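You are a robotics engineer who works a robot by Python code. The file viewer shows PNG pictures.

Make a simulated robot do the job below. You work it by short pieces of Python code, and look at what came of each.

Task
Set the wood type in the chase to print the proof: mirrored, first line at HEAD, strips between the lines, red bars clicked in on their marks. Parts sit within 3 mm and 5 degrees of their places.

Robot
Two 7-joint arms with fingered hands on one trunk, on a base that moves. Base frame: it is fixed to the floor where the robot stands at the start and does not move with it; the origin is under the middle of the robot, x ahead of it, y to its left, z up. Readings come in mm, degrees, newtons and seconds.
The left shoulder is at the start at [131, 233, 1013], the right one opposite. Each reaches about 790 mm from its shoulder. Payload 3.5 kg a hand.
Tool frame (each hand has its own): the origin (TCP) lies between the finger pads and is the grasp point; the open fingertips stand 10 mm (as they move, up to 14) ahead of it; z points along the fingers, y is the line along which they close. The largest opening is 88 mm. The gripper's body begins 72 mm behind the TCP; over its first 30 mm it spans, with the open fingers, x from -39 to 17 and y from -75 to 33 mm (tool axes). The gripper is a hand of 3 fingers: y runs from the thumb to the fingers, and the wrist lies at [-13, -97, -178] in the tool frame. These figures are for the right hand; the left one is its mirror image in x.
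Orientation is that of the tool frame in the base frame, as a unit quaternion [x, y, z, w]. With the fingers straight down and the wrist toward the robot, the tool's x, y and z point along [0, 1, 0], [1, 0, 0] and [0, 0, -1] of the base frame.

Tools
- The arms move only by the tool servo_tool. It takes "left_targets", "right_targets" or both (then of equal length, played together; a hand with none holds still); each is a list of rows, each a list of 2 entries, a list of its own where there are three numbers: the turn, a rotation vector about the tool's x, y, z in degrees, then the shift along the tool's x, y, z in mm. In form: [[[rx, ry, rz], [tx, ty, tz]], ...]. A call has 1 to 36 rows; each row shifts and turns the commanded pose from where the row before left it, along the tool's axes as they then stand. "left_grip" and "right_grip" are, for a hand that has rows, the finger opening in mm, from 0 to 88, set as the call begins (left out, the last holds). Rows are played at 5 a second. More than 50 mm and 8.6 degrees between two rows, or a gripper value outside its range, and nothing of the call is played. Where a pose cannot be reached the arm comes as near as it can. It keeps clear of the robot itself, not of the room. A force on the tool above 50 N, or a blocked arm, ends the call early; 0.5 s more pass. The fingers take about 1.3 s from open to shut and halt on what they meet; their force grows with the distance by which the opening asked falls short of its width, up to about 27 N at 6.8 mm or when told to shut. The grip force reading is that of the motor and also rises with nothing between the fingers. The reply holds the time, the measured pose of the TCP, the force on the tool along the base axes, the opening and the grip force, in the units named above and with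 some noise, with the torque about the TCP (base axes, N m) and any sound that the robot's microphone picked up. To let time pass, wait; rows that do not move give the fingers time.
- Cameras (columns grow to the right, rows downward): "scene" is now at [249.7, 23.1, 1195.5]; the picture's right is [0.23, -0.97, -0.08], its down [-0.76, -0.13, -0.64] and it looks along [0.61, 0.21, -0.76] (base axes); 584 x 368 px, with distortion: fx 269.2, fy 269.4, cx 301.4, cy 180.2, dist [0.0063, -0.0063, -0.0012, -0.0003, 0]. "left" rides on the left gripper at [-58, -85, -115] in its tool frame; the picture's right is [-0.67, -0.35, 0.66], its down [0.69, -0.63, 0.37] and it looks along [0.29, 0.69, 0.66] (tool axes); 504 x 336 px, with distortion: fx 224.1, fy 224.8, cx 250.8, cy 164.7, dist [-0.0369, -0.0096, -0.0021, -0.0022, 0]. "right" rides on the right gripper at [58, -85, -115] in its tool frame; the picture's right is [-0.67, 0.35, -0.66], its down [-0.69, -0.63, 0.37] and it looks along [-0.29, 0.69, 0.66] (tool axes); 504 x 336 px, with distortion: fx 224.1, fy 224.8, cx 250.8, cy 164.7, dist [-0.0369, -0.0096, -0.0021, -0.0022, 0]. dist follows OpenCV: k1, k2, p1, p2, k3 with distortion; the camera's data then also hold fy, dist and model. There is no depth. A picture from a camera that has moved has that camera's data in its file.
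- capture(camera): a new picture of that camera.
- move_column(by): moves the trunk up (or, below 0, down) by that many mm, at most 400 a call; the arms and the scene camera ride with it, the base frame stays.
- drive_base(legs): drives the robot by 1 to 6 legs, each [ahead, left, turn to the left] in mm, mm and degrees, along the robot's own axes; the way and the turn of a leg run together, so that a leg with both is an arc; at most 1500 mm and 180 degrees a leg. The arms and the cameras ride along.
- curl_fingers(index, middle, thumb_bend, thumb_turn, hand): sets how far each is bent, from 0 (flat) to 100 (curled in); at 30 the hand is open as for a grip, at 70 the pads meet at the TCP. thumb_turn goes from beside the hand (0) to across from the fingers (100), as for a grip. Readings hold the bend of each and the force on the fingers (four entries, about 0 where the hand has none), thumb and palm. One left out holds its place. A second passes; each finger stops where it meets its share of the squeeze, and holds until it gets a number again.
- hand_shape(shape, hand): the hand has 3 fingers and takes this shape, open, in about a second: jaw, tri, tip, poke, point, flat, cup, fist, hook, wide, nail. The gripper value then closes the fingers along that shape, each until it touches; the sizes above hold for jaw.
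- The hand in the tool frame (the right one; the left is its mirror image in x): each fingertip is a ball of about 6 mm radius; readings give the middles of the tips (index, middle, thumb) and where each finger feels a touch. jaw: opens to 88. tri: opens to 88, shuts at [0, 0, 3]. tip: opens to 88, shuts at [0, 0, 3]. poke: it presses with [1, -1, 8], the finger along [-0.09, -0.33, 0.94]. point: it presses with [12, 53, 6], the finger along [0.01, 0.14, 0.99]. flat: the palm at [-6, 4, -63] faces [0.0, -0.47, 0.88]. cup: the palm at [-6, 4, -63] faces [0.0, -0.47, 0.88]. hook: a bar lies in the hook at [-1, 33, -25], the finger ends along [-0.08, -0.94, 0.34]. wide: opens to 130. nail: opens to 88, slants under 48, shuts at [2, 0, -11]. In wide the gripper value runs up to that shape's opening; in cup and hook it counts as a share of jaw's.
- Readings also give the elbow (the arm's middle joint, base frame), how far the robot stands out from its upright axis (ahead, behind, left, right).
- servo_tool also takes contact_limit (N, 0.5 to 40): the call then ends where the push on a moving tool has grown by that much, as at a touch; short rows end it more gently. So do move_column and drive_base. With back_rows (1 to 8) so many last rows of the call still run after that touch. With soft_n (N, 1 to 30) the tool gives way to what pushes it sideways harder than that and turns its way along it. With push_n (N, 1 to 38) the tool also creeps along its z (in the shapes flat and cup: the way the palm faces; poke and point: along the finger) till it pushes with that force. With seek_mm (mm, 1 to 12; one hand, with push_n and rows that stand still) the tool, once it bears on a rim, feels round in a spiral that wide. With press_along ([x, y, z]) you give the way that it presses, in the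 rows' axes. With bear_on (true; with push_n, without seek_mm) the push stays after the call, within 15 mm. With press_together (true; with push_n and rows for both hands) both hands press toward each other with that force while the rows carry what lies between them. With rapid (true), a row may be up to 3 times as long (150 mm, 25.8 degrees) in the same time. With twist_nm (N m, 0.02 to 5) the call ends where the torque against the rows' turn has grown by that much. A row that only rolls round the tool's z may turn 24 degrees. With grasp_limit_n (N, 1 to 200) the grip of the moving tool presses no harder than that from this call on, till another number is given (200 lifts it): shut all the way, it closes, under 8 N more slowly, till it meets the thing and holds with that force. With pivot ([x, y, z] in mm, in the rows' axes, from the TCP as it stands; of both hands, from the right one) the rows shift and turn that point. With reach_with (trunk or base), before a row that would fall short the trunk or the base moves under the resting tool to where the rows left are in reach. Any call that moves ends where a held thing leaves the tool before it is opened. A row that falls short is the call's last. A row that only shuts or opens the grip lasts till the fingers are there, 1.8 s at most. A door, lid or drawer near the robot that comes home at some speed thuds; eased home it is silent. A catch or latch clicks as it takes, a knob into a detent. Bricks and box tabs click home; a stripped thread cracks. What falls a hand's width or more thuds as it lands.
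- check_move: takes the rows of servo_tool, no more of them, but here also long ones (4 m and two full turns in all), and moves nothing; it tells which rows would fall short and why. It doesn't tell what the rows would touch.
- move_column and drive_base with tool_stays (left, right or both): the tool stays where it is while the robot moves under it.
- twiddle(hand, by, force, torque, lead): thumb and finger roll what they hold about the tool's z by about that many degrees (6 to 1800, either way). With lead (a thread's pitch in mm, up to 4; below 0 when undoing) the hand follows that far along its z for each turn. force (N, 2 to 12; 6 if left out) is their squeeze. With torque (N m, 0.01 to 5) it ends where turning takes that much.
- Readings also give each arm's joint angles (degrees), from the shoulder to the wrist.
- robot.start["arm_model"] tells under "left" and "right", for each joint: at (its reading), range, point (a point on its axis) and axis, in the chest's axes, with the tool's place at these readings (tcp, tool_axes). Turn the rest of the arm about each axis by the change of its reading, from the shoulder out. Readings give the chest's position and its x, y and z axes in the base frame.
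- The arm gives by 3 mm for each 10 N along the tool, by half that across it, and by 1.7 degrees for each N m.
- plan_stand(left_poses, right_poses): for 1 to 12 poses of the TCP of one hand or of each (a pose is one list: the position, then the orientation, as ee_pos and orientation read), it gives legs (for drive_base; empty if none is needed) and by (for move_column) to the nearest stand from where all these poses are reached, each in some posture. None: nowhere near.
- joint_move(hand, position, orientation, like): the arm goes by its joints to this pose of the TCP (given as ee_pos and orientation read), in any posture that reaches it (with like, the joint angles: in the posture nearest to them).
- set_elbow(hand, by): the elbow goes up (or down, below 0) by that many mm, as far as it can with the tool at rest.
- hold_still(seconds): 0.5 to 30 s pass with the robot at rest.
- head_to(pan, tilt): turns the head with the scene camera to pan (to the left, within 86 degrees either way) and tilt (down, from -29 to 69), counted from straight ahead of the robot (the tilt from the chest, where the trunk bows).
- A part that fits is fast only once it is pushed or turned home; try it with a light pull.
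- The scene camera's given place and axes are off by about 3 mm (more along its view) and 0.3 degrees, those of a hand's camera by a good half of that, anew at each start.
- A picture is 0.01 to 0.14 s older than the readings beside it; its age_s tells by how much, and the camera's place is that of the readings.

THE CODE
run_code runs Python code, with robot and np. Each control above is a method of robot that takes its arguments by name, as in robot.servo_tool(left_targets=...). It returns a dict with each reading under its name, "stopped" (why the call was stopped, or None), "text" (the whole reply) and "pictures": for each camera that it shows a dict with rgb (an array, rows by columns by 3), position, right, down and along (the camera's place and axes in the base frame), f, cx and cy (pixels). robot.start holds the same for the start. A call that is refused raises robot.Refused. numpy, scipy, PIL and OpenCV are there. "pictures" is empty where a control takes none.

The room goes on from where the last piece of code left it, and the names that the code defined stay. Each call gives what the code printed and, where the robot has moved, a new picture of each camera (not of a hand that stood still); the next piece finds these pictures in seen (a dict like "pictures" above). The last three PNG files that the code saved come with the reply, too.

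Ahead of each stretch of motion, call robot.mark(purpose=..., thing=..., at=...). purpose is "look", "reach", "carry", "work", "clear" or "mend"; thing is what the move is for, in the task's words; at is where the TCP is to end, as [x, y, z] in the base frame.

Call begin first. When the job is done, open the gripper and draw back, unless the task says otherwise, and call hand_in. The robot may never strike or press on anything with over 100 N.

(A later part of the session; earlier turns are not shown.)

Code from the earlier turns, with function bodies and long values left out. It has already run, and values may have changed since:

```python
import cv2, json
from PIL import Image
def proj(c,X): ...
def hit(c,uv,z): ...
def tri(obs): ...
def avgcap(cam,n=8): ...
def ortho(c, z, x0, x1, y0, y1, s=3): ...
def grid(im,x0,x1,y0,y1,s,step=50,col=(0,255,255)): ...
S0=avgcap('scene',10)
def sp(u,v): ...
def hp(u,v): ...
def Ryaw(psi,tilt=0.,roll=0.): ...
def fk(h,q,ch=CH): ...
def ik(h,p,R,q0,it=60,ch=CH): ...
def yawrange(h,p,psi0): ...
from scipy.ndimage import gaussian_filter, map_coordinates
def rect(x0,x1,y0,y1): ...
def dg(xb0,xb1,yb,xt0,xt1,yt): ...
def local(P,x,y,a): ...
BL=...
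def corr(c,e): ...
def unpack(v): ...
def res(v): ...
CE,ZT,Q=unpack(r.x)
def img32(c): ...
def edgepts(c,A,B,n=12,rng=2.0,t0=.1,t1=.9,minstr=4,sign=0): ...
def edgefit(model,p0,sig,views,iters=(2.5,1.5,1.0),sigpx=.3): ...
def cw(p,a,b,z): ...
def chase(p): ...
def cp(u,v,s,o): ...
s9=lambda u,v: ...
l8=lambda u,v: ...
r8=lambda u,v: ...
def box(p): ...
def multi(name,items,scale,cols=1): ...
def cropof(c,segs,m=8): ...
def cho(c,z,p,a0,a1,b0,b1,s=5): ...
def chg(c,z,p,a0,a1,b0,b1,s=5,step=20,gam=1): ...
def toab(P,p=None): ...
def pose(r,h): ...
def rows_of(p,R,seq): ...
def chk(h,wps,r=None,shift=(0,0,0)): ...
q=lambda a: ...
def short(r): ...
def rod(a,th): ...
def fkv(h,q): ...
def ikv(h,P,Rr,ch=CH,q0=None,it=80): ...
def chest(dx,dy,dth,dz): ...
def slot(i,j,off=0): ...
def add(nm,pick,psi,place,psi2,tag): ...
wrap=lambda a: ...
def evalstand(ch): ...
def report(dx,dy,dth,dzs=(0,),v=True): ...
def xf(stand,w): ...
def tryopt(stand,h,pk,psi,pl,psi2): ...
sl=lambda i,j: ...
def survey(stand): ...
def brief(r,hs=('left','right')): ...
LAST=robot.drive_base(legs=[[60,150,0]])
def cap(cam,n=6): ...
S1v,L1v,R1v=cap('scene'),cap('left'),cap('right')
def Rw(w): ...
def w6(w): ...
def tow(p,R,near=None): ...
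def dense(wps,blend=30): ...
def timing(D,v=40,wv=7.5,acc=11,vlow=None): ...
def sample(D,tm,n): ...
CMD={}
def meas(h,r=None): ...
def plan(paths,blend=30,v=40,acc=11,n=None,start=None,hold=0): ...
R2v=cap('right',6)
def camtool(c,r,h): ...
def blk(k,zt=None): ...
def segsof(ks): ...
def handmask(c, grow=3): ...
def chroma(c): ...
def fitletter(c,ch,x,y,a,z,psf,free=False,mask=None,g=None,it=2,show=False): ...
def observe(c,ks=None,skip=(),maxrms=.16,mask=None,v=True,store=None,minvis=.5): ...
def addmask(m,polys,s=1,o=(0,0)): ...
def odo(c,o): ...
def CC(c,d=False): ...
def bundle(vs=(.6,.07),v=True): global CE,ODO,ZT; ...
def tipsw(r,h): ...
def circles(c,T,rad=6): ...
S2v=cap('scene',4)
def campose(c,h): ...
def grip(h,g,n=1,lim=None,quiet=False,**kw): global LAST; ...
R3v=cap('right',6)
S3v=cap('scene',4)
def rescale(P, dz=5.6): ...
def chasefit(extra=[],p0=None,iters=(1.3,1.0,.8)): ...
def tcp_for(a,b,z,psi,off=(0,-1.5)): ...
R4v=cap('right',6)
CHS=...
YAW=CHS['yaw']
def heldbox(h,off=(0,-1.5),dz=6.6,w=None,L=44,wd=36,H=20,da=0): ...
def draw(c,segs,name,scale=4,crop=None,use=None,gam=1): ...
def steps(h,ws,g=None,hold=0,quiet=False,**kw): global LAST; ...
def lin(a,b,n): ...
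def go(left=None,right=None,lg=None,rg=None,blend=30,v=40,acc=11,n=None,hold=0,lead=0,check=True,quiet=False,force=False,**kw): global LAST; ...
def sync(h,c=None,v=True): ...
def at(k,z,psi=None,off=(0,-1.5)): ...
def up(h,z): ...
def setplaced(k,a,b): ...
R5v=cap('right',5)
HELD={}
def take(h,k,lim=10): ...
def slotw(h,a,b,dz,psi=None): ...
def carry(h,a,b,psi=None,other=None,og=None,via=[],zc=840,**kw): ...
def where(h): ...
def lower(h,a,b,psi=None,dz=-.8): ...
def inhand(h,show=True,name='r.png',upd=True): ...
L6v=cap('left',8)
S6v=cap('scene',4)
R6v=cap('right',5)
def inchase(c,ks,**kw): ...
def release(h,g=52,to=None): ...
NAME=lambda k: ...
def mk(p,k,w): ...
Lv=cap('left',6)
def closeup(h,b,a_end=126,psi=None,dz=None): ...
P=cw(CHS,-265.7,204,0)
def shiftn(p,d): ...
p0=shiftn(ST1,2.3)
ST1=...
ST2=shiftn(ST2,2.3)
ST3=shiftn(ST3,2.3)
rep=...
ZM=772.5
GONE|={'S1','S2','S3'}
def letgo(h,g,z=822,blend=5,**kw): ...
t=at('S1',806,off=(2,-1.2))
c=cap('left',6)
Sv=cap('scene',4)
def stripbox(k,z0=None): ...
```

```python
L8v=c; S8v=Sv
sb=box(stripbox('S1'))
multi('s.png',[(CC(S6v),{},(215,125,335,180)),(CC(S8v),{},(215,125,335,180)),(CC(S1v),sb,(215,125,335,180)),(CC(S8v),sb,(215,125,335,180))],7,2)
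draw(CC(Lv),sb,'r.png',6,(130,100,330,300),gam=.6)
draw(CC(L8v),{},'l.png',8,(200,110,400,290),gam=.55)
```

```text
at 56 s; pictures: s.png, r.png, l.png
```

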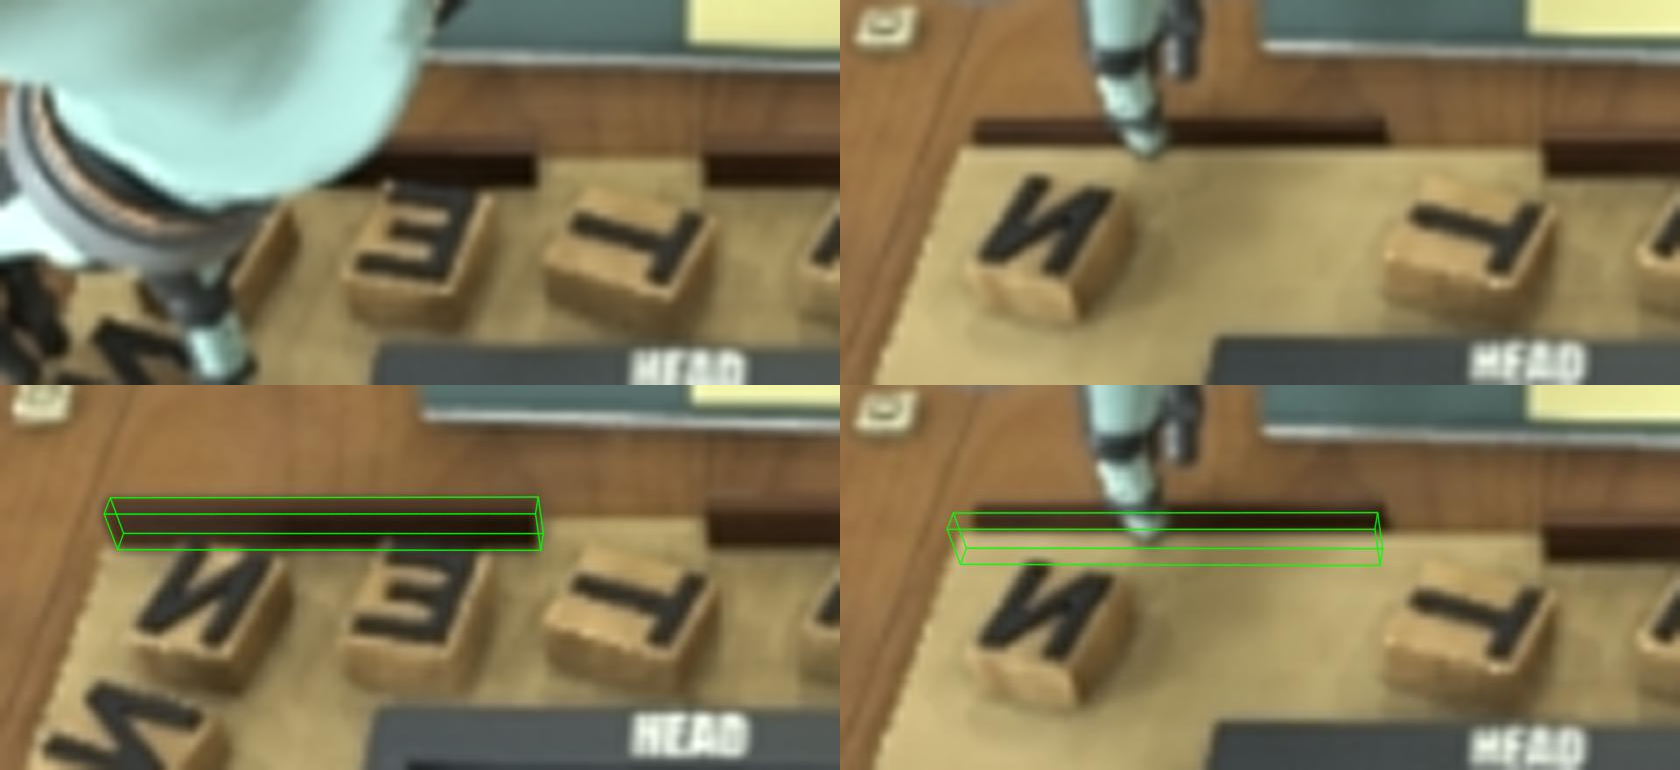

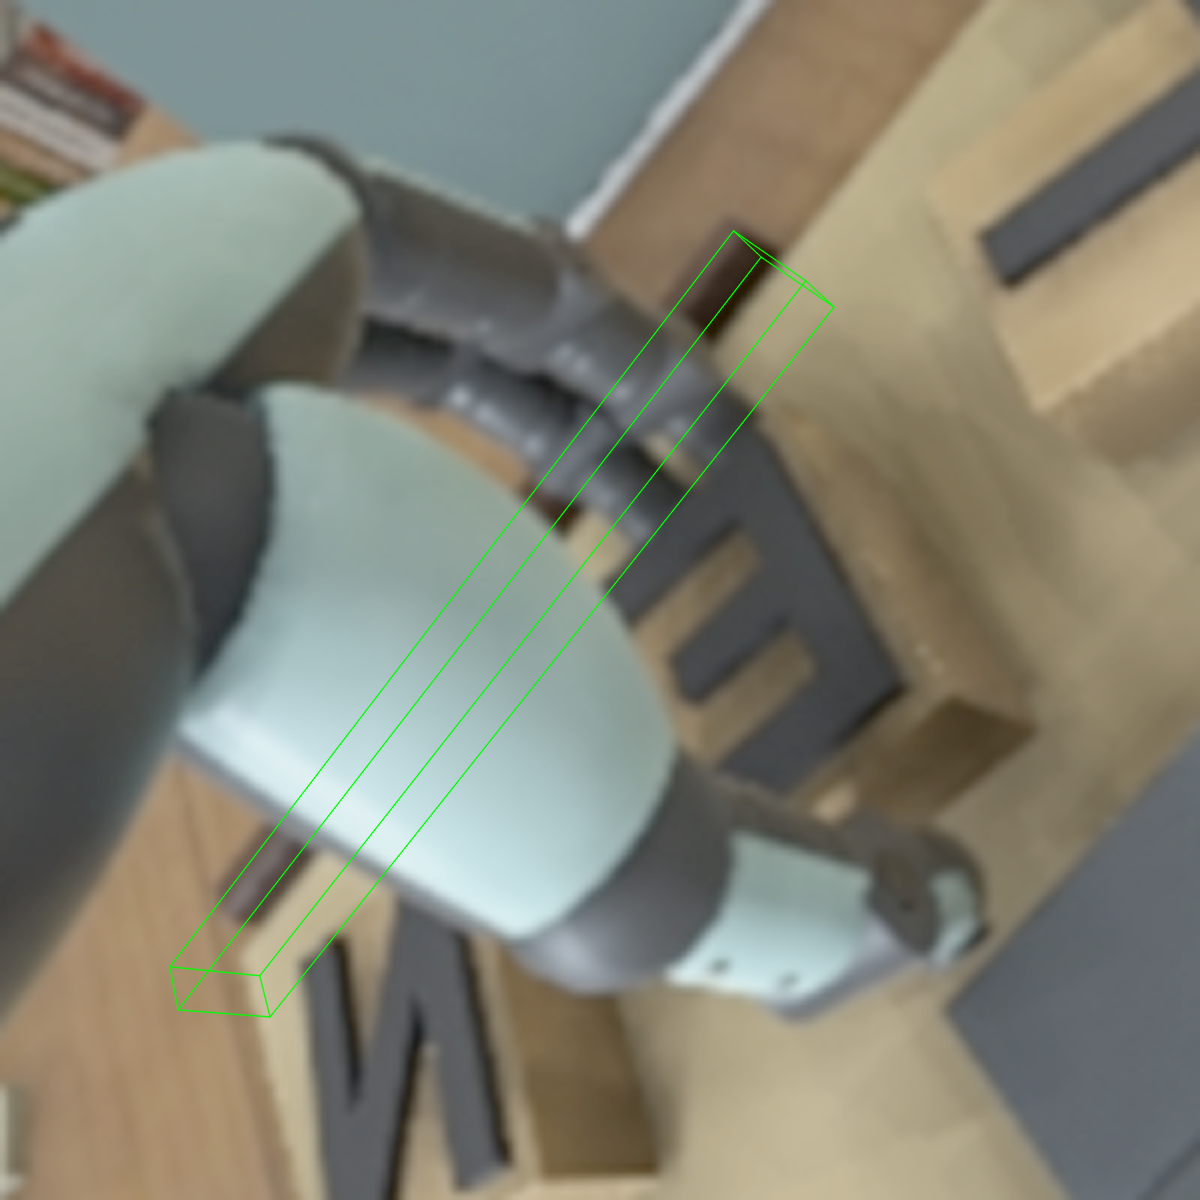

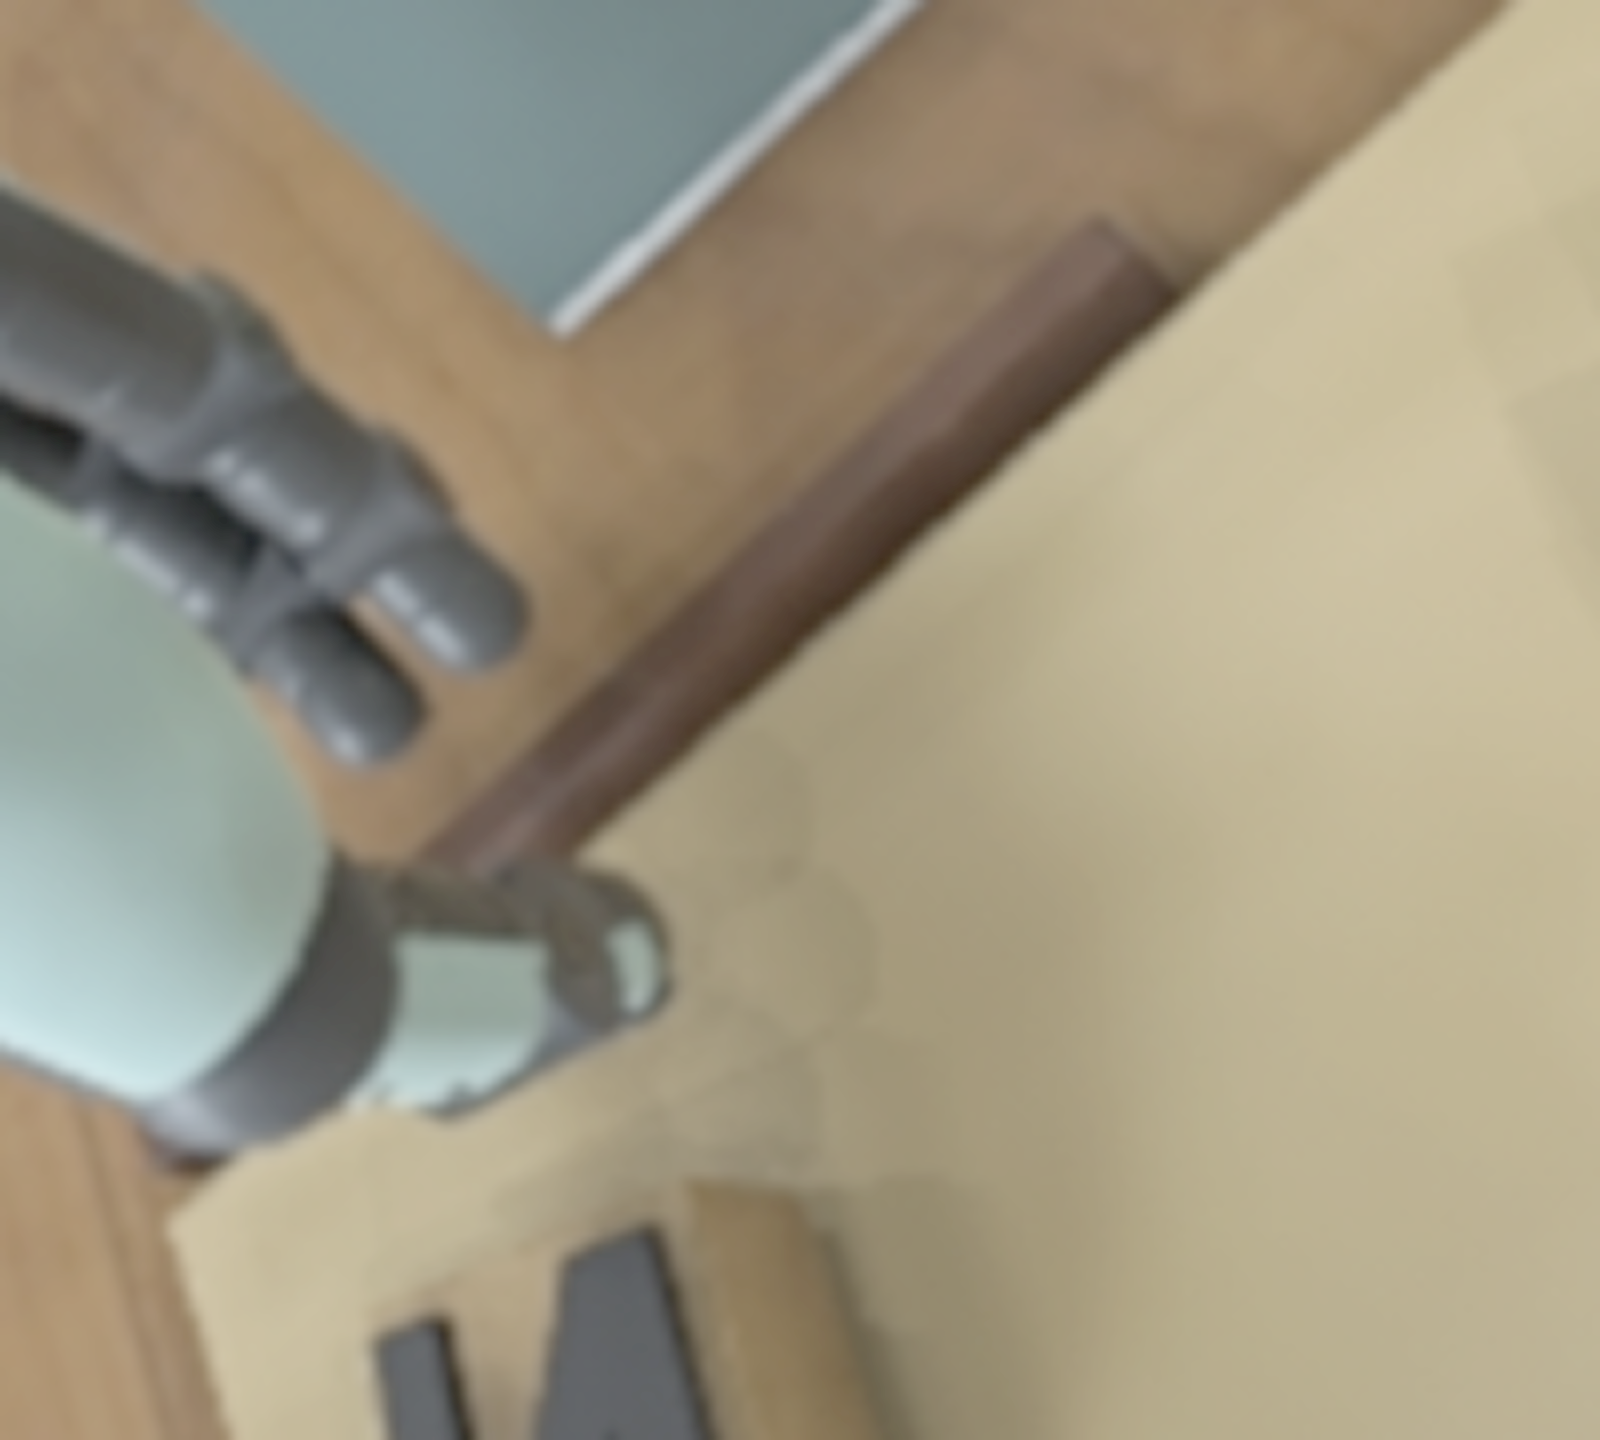

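```python
for nm,w_,h_,b in (('upright',8,16,-129),('flat',16,8,-135)):
    P=cw(CHS,206,b,0); p0=dict(x=P[0],y=P[1],yaw=98.5,L=144,w=w_,zt=766.5+h_,zb=766.5)
    vs=[(CC(L8v),[('mT',.03,.35),('pT',.03,.35),('sT',.2,.8)]),(CC(Lv,1),[('pT',.02,.12),('sT',.2,.8),('mT',.88,.98),('pT',.88,.98),('eT',.2,.8)]),(CC(S8v),[('pT',.05,.45),('pT',.75,.95)])]
    p,rep=edgefit(box,p0,dict(L=.05,zb=.05,w=3,zt=3),vs,iters=(3,2,1.5),sigpx=.4); print(nm,{k:round(float(v),2) for k,v in p.items()},toab([p['x'],p['y']]),rep)
    if nm=='upright': PU=p
multi('s.png',[(CC(L8v),box(PU),(210,120,370,270)),(CC(Lv,1),box(PU),(150,125,290,270))],6,2)
def sideview(c,w,x0,s=9):
    Y,Zt=np.meshgrid(-65+(np.arange(140*s)+.5)/s,-60+(np.arange(80*s)+.5)/s); X=np.stack([np.full_like(Y,x0),Y,Zt],-1)@Rw(w).T+w[:3]
    uv=proj(c,X).astype(np.float32); im=cv2.remap(c['rgb'],uv[...,0],uv[...,1],cv2.INTER_CUBIC); im=(255*(im/255.)**.6).astype(np.uint8)
    for y in range(-60,76,10):
        cv2.putText(im,str(y),((y+65)*s-8,12),0,.45,(0,255,255),1)
        for z in range(-50,20,10): cv2.drawMarker(im,((y+65)*s,(z+60)*s),(0,255,255),cv2.MARKER_CROSS,7,1); cv2.putText(im,str(z),(2,(z+60)*s),0,.45,(0,255,255),1)
    return im
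Image.fromarray(np.vstack([sideview(CC(S2v),tow(*campose(R2v,'right'),near=-100),-9),sideview(CC(S3v),tow(*campose(R3v,'right'),near=-100),-9)])).save('l.png')
```

```text
upright {'x': 754.29, 'y': 409.82, 'yaw': 97.61, 'L': 144.0, 'w': 10.91, 'zt': 780.7, 'zb': 766.5} [ 207.45966336 -130.99821677] ['0:mT n10 +0.06/0.30', '0:pT n11 -0.05/0.37', '0:sT n1 -0.32/0.00', '1:pT n2 +0.38/0.09', '1:sT n1 +0.69/0.00', '1:mT n2 +0.35/0.71', '1:pT n1 -0.31/0.00', '1:eT n2 -0.03/0.19', '2:pT n4 -0.96/0.68', '2:pT n2 -0.82/0.09']
flat {'x': 762.56, 'y': 411.9, 'yaw': 98.12, 'L': 144.0, 'w': 11.9, 'zt': 768.4, 'zb': 766.5} [ 208.29894814 -139.49259627] ['0:mT n7 +0.04/0.22', '0:pT n11 -0.16/0.30', '1:pT n3 +0.51/0.32', '1:sT n2 +0.06/0.17', '1:mT n1 +0.09/0.00', '1:pT n1 -0.29/0.00', '1:eT n2 -0.42/0.66']
at 56 s; pictures: s.png, l.png
```

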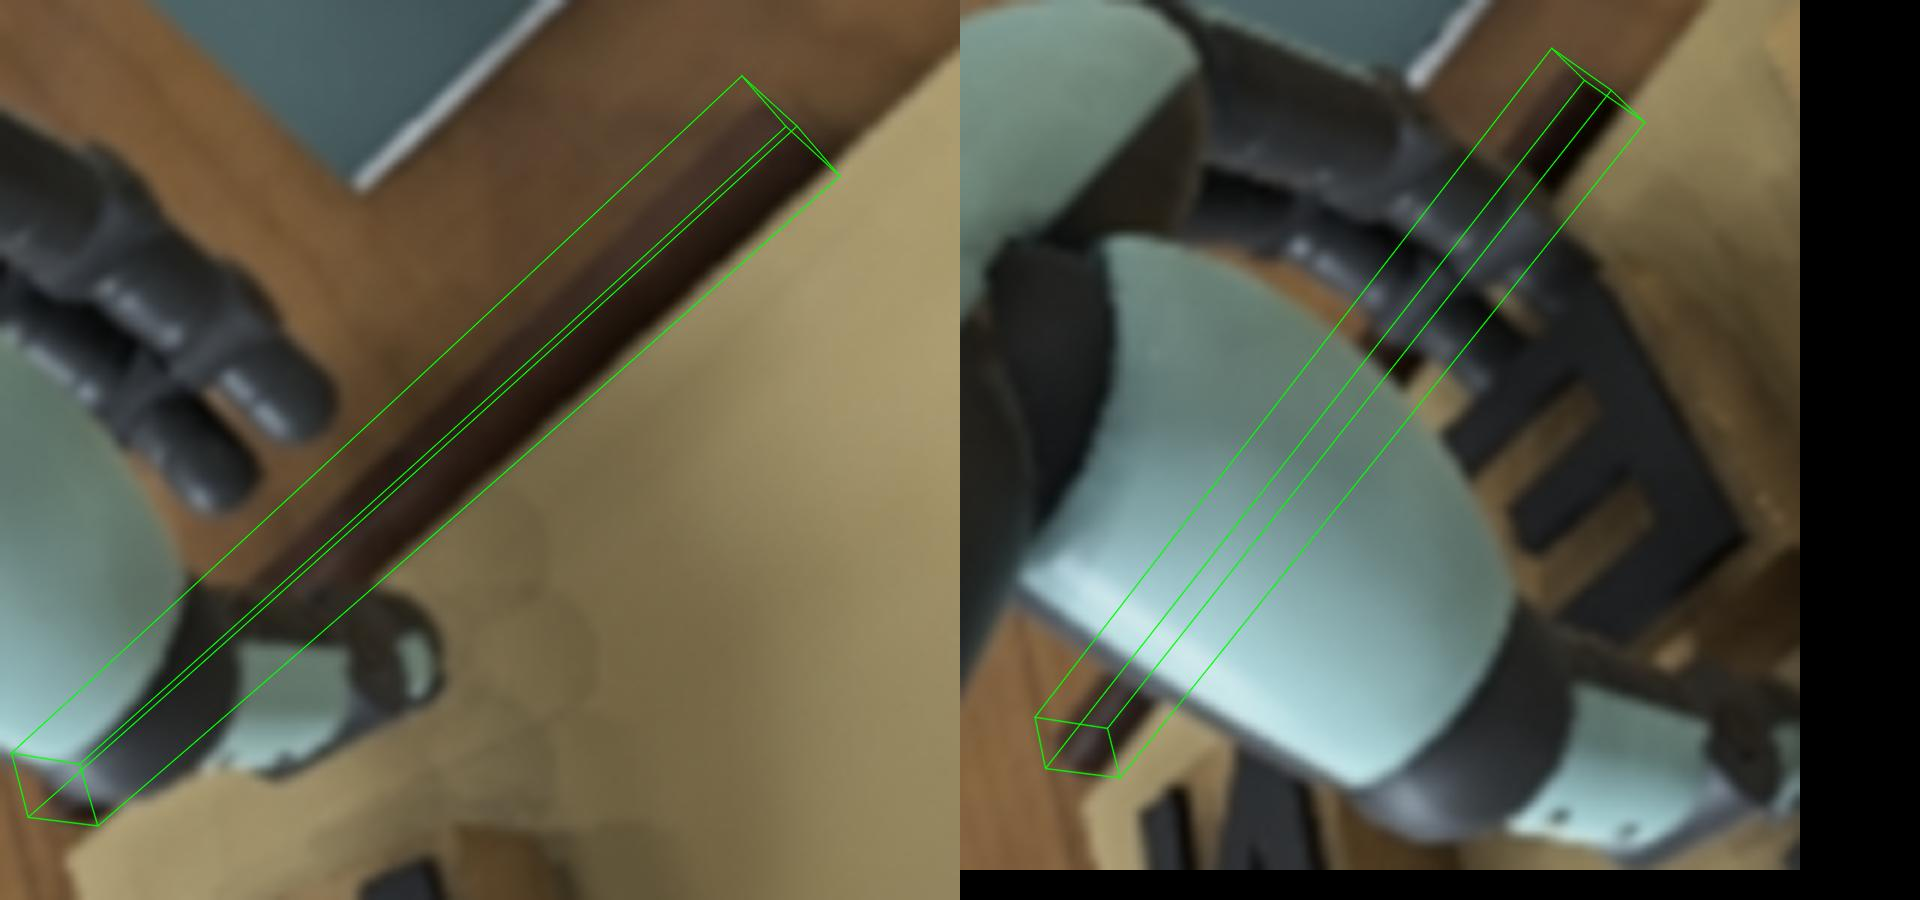

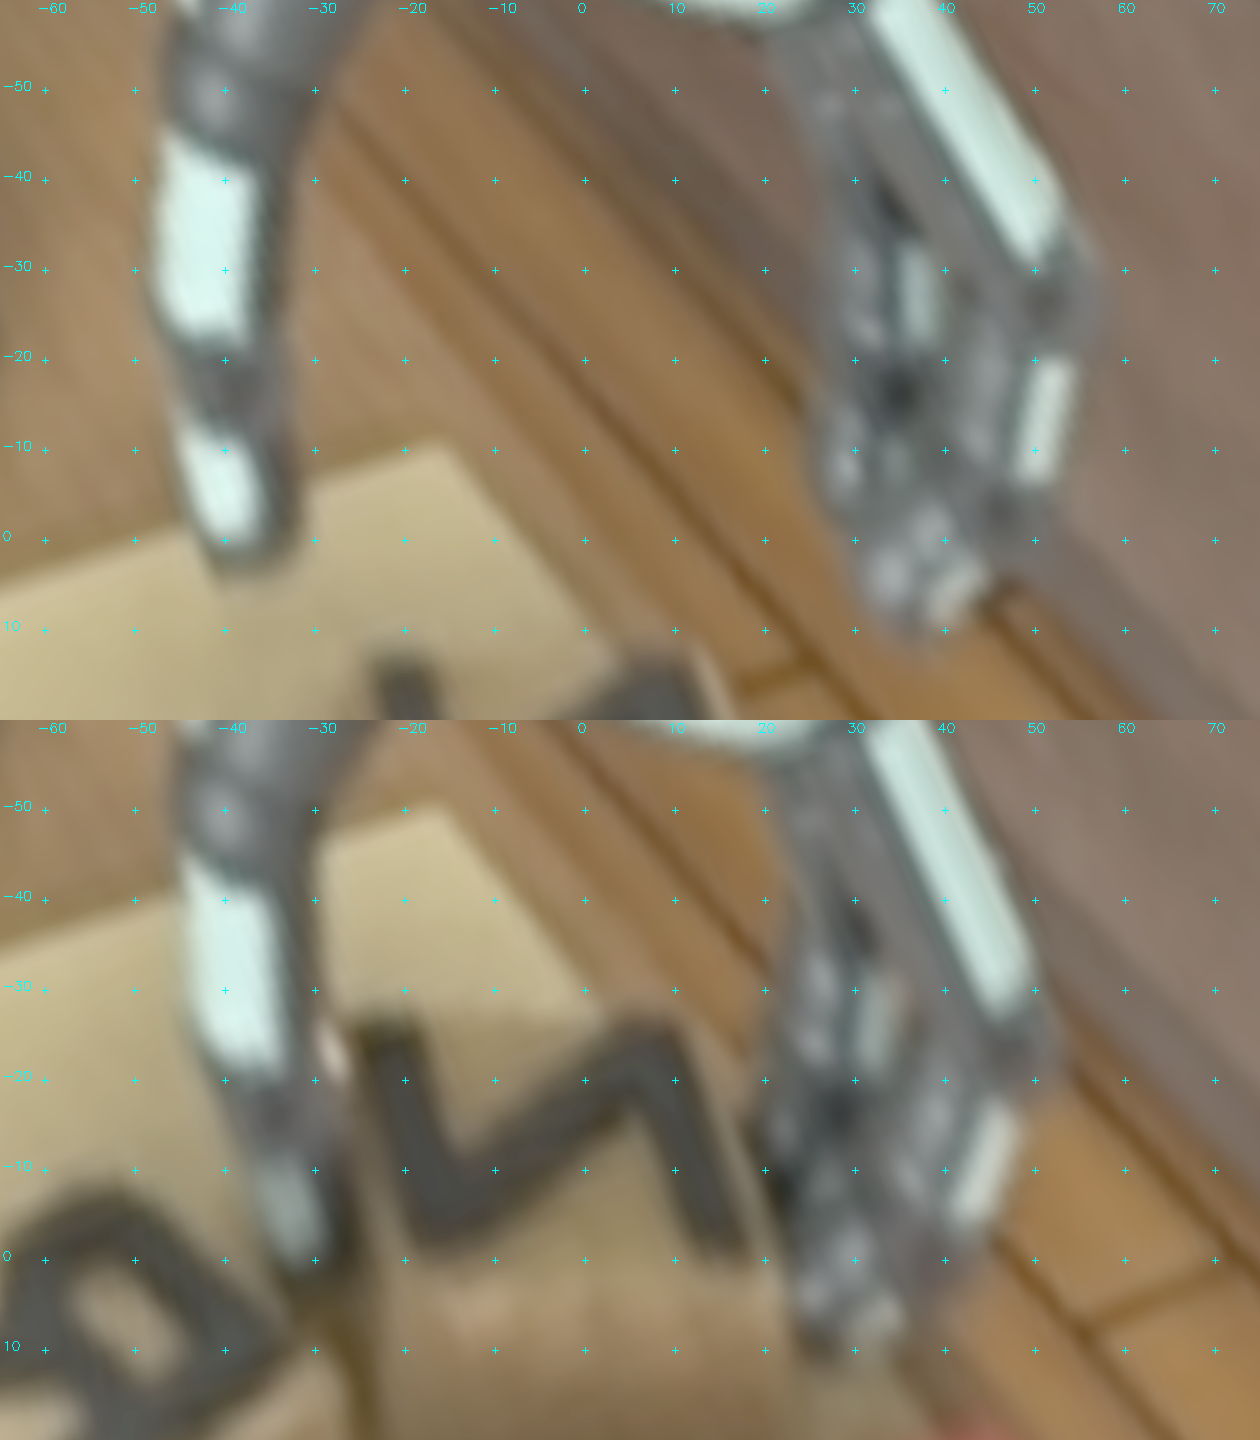

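```python
ims=[]
for c,(a0,a1) in ((CC(L8v),(150,175)),(CC(Lv,1),(138,148)),(CC(S8v),(150,175))):
    ims.append(chg(c,766.5,CHS,120,310,-165,-110,8,10,.5))
    A,Bb=np.meshgrid(np.arange(a0,a1,.5),np.arange(-165,-110,.5)); uv=proj(c,np.moveaxis(cw(CHS,A,Bb,np.full_like(A,766.5)),0,-1)).astype(np.float32)
    pr=cv2.remap(img32(c),uv[...,0],uv[...,1],cv2.INTER_CUBIC).mean(1)[:,0]; g=np.gradient(gaussian_filter(pr,1))
    pk=[(float(-165+i/2),round(float(g[i]),1)) for i in range(2,len(g)-2) if abs(g[i])>.8 and abs(g[i])==np.abs(g[i-2:i+3]).max()]
    print('cam b,h',toab(c['position']).round(1),round(c['position'][2]-766.5,1),pk)
Image.fromarray(np.vstack(ims)).save('s.png')
```

```text
cam b,h [146.3 -28.4] 153.7 [(-147.0, -1.2), (-141.5, -3.8), (-134.5, -4.1), (-126.5, 21.5)]
cam b,h [121.9  27.7] 135.9 [(-148.5, -3.9), (-142.0, -4.6), (-135.0, -1.2), (-130.0, 14.8), (-115.5, -2.0)]
cam b,h [ 40.2 342.5] 433.1 [(-150.0, -1.1), (-145.5, -3.3), (-143.0, -3.8), (-138.5, -3.4), (-129.0, 10.6), (-122.5, -1.4)]
at 56 s; pictures: s.png
```

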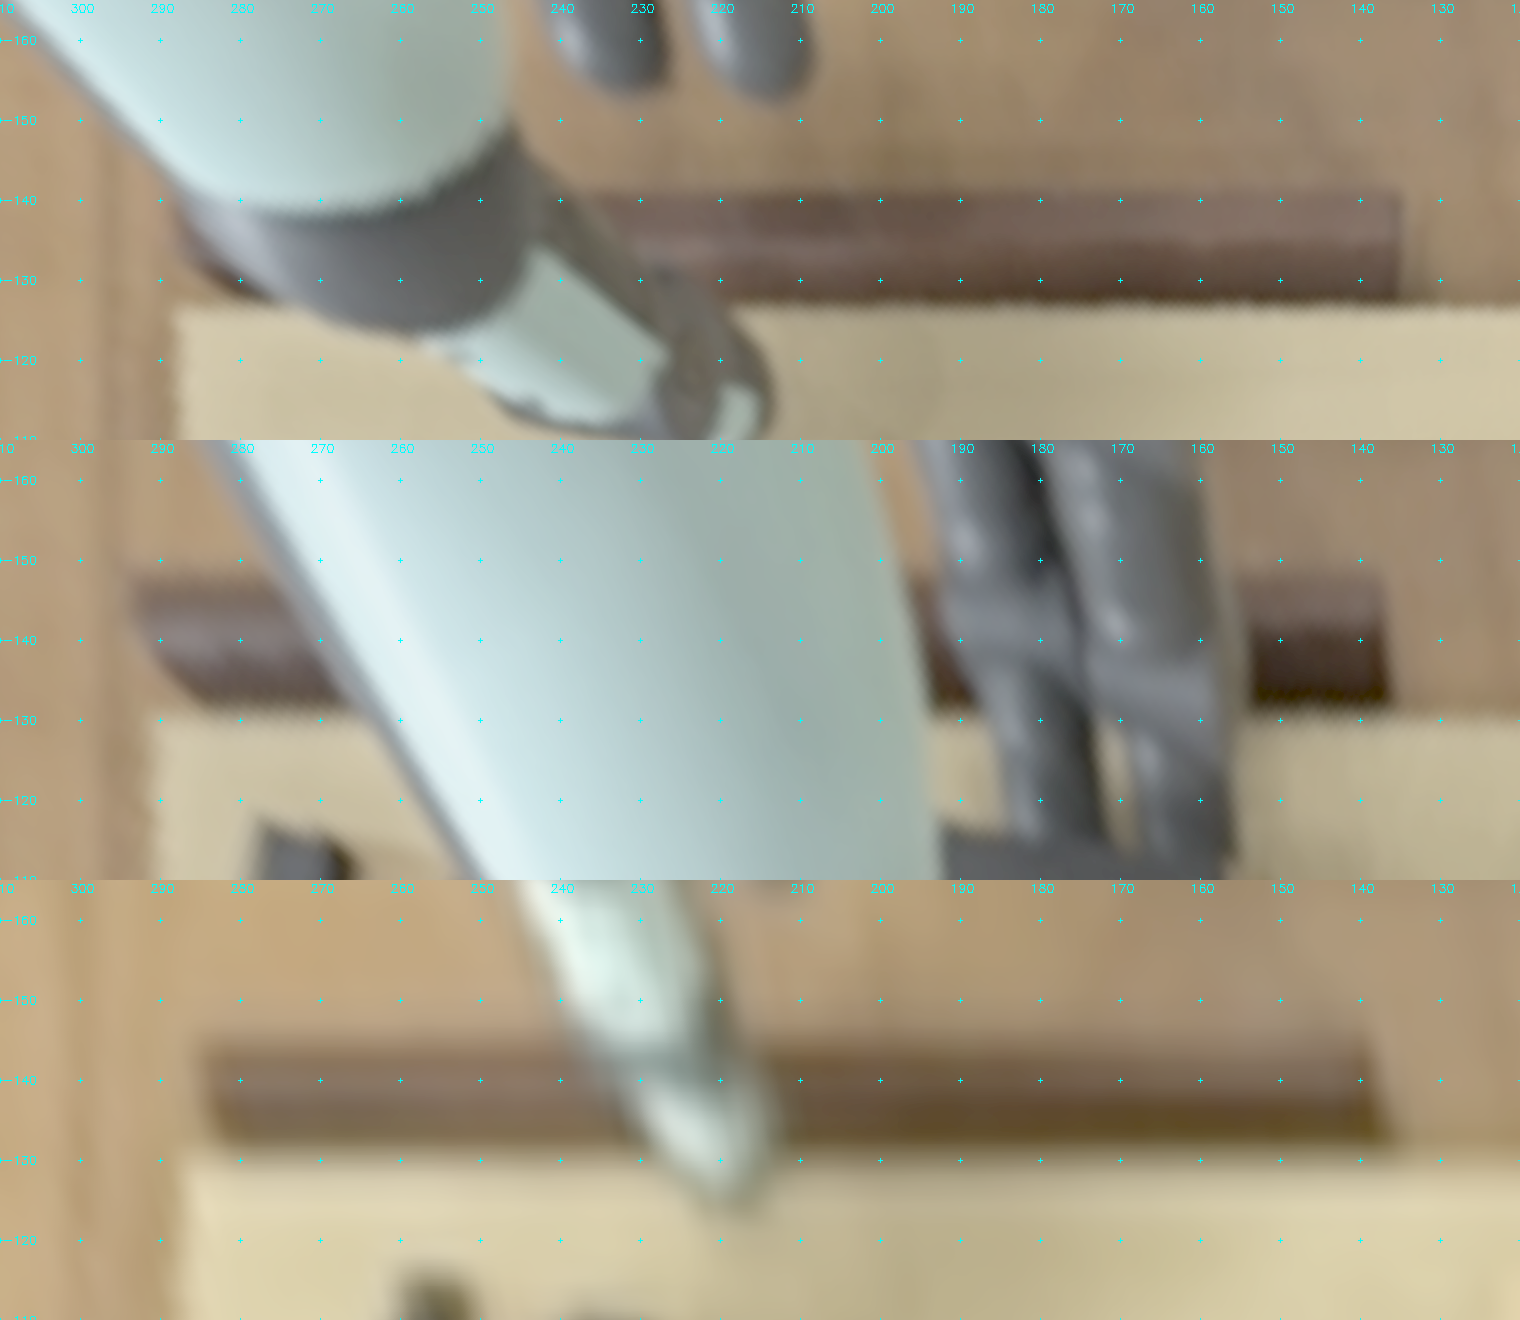

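```python
def gray(c): return cv2.cvtColor(img32(c),cv2.COLOR_RGB2GRAY)
def patch(c,z,a0,a1,b0,b1,s=1.5):
    A,Bb=np.meshgrid(np.arange(a0,a1,1/s),np.arange(b0,b1,1/s)); uv=proj(c,np.moveaxis(cw(CHS,A,Bb,np.full_like(A,z)),0,-1)).astype(np.float32)
    p=cv2.remap(gray(c),uv[...,0],uv[...,1],cv2.INTER_CUBIC); return gaussian_filter(p,2.5)-gaussian_filter(p,9)
def sweep(c1,c2,R_,zs=np.arange(752,785,.5)):
    v=[np.corrcoef(patch(c1,z,*R_).ravel(),patch(c2,z,*R_).ravel())[0,1] for z in zs]; i=int(np.argmax(v)); return float(zs[i]),round(float(v[i]),2)
for nm,R_ in (('proof foot',(60,175,-185,-160)),('mat far edge',(92,125,-128,-114))):
    print(nm,sweep(CC(L8v),CC(S8v),R_),sweep(CC(L8v),CC(R4v,1),R_),sweep(CC(L8v),CC(L1v,1),R_))
print('tiles',sweep(CC(L6v,1),CC(S1v,1),(310,420,-190,-30)),sweep(CC(L6v,1),CC(S0,1),(310,420,-190,-30)))
print('seam',sweep(CC(L6v,1),CC(S1v,1),(287,305,-105,-50)),sweep(CC(L6v,1),CC(L8v),(287,305,-118,-70)),sweep(CC(L8v),CC(S0,1),(287,305,-118,-70)))
draw(CC(S0,1),{f'z{z}':(cw(CHS,-270,b,z),cw(CHS,-150,b,z)) for b,z in ((297.5,772.5),(297.5,762.5))},'s.png',14,(380,280,475,325))
print(np.round(tipsw(LAST,'left'),1))
```

```text
proof foot (762.5, 0.86) (761.0, 0.91) (763.0, 0.87)
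mat far edge (770.0, 0.98) (772.5, 0.97) (768.5, 0.99)
tiles (765.0, 0.78) (765.0, 0.78)
seam (765.5, 0.83) (765.5, 0.75) (763.0, 0.91)
[[755.5 404.3 800.5]
 [753.8 417.9 802.2]
 [720.6 404.1 802.8]]
at 56 s; pictures: s.png
```

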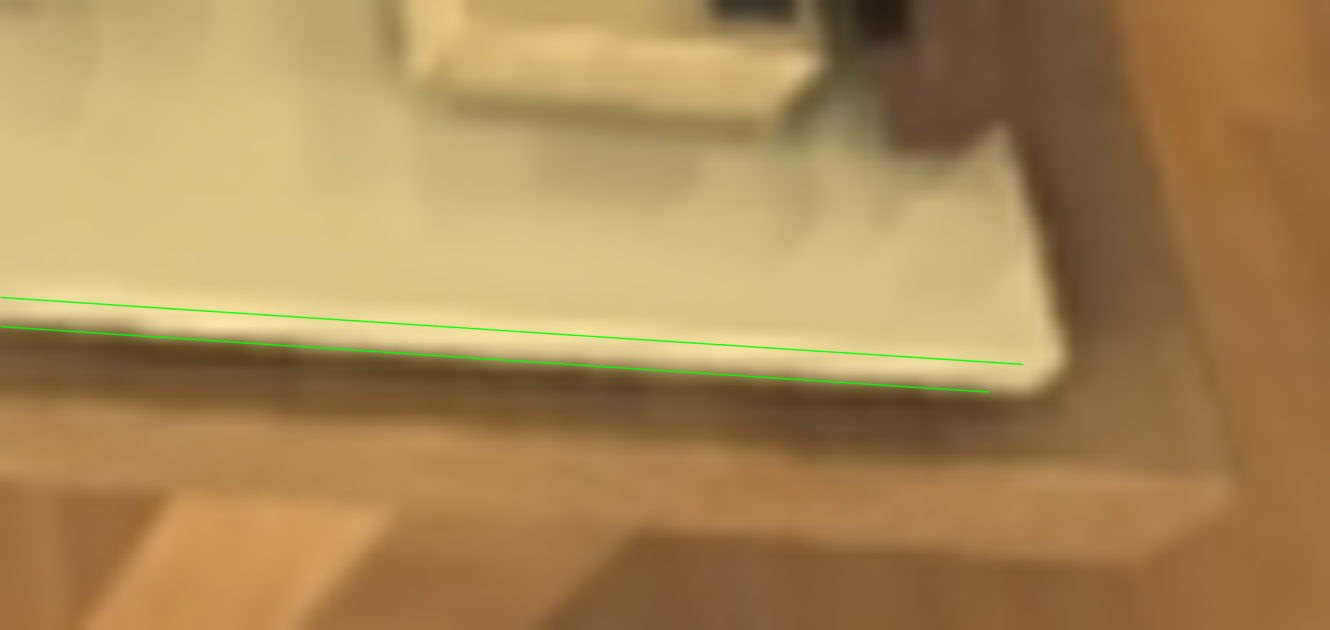

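```python
BL['S1']=[*cw(CHS,207.5,-128.8,0)[:2],YAW]
t=at('S1',794,off=(1.5,-.3))+(4,0); mk('mend','S1',(t[0],t[1],781))
go(left=[(t[0],t[1],803,t[3],4,0),t],lg=17,blend=6,v=15,acc=5); sync('left')
L9v=cap('left',8)
sb=box(stripbox('S1',762.5)); sb['mat']=(cw(CHS,100,-122.2,772.5),cw(CHS,282,-122.2,772.5))
draw(CC(L9v),{**sb,**circles(CC(L9v),tipsw(LAST,'left'),5.5)},'l.png',7,(190,110,390,290),gam=.6)
Image.fromarray(chg(CC(L9v),778.5,CHS,120,300,-150,-105,8,5,.5)).save('s.png')
```

```text
t 57.6 stopped: None
  left [751.4 407.9 793.6] psi 8.11 tilt [ 3.91 -0.21] F [0.1, 0.4, 0.5] gap 16.0 gf 0.0 ff [0.0, 0.0, 0.0, 0.0, 0.0, 0.1] tips [[-5.3, 14.4, 4.2], [9.2, 14.9, 2.9], [0.6, -15.2, 3.0]] q [115.3, 63.7, -109.9, 84.3, 91.4, -53.4, 78.7]
   rows 4
sync left [751.72 407.6  794.09   8.19   3.97  -0.12] cam-ee [ 0.64 -0.59  0.98] meas-cmd [-0.9  -0.5   0.09 -0.26 -0.03 -0.12]
at 58 s; pictures: scene, left, l.png, s.png
```

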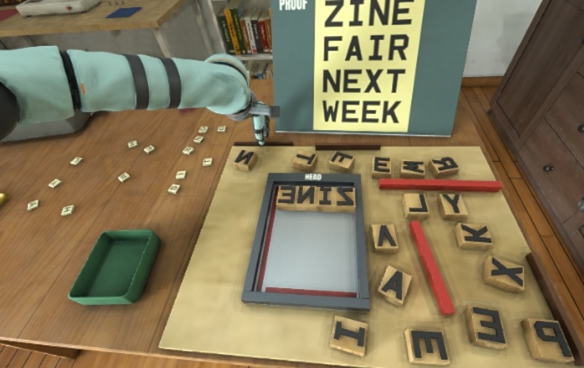

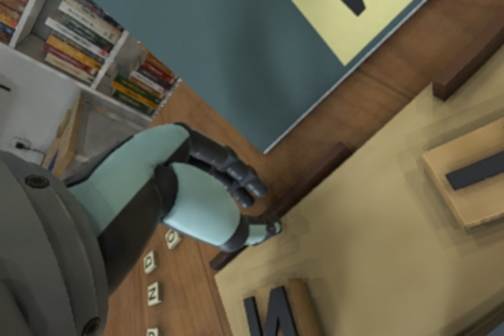

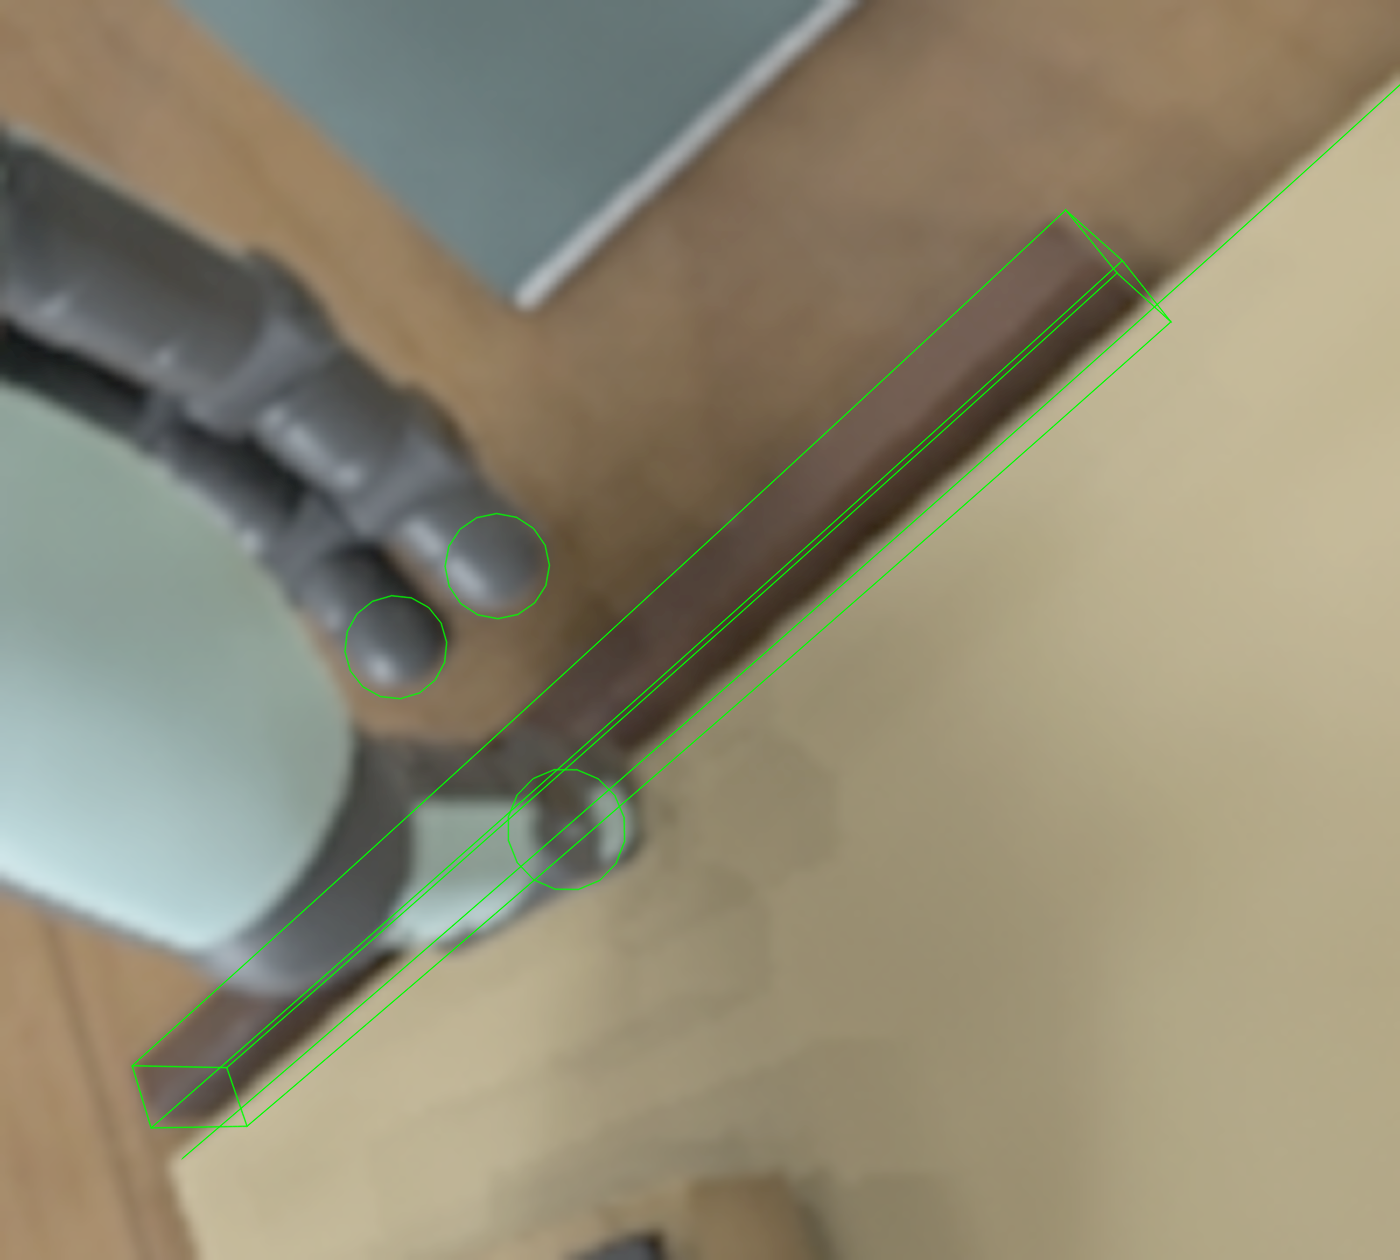

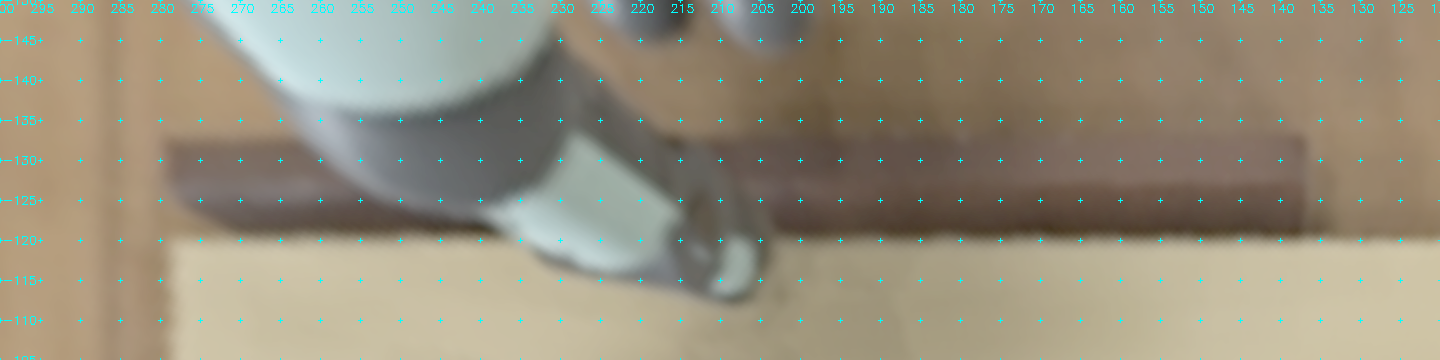

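```python
BL['S1']=[*cw(CHS,208,-129.6,0)[:2],YAW]
A1=at('S1',784.5,off=(1.5,-.3))+(4,0); A2=at('S1',776,off=(1.5,-.3))+(4,0)
r=steps('left',lin(CMD['left'],A1,3)+lin(A1,A2,10),contact_limit=2.5); sync('left')
print(tipsw(LAST,'left').round(1),toab(tipsw(LAST,'left')).round(1))
c=cap('left',8)
draw(CC(c),{**box(stripbox('S1',762)),**circles(CC(c),tipsw(LAST,'left'),5.5)},'l.png',7,(190,110,390,290),gam=.6)
```

```text
t 60.3 stopped: stopped in row 11 (left hand): the force on the tool changed by as much as was asked; the commanded pose now lies on the row's line, as far along as the tool got
  left [755.7 407.4 780.6] psi 8.85 tilt [4.05 0.15] F [0.8, -0.1, 0.7] gap 16.1 gf 0.1 ff [0.0, 0.0, 0.0, 0.0, 0.9, 0.0] tips [[-5.3, 14.4, 4.2], [9.2, 14.9, 2.9], [0.6, -15.2, 3.0]] q [113.8, 62.5, -110.0, 83.1, 90.0, -52.9, 79.6]
  >> left_touch: [-, -, [-3.0, -18.3, 10.4]]
sync left [755.16 407.77 780.72   8.79   4.05   0.35] cam-ee [-1.08  0.75  0.24] meas-cmd [ 1.82 -0.94  4.72  0.34  0.05  0.35]
[[770.4 404.3 775.4]
 [768.8 418.8 776.7]
 [740.4 405.6 778.7]] [[ 199.7 -146.1]
 [ 214.2 -146.6]
 [ 205.4 -116.7]]
at 60 s; pictures: scene, left, l.png
```

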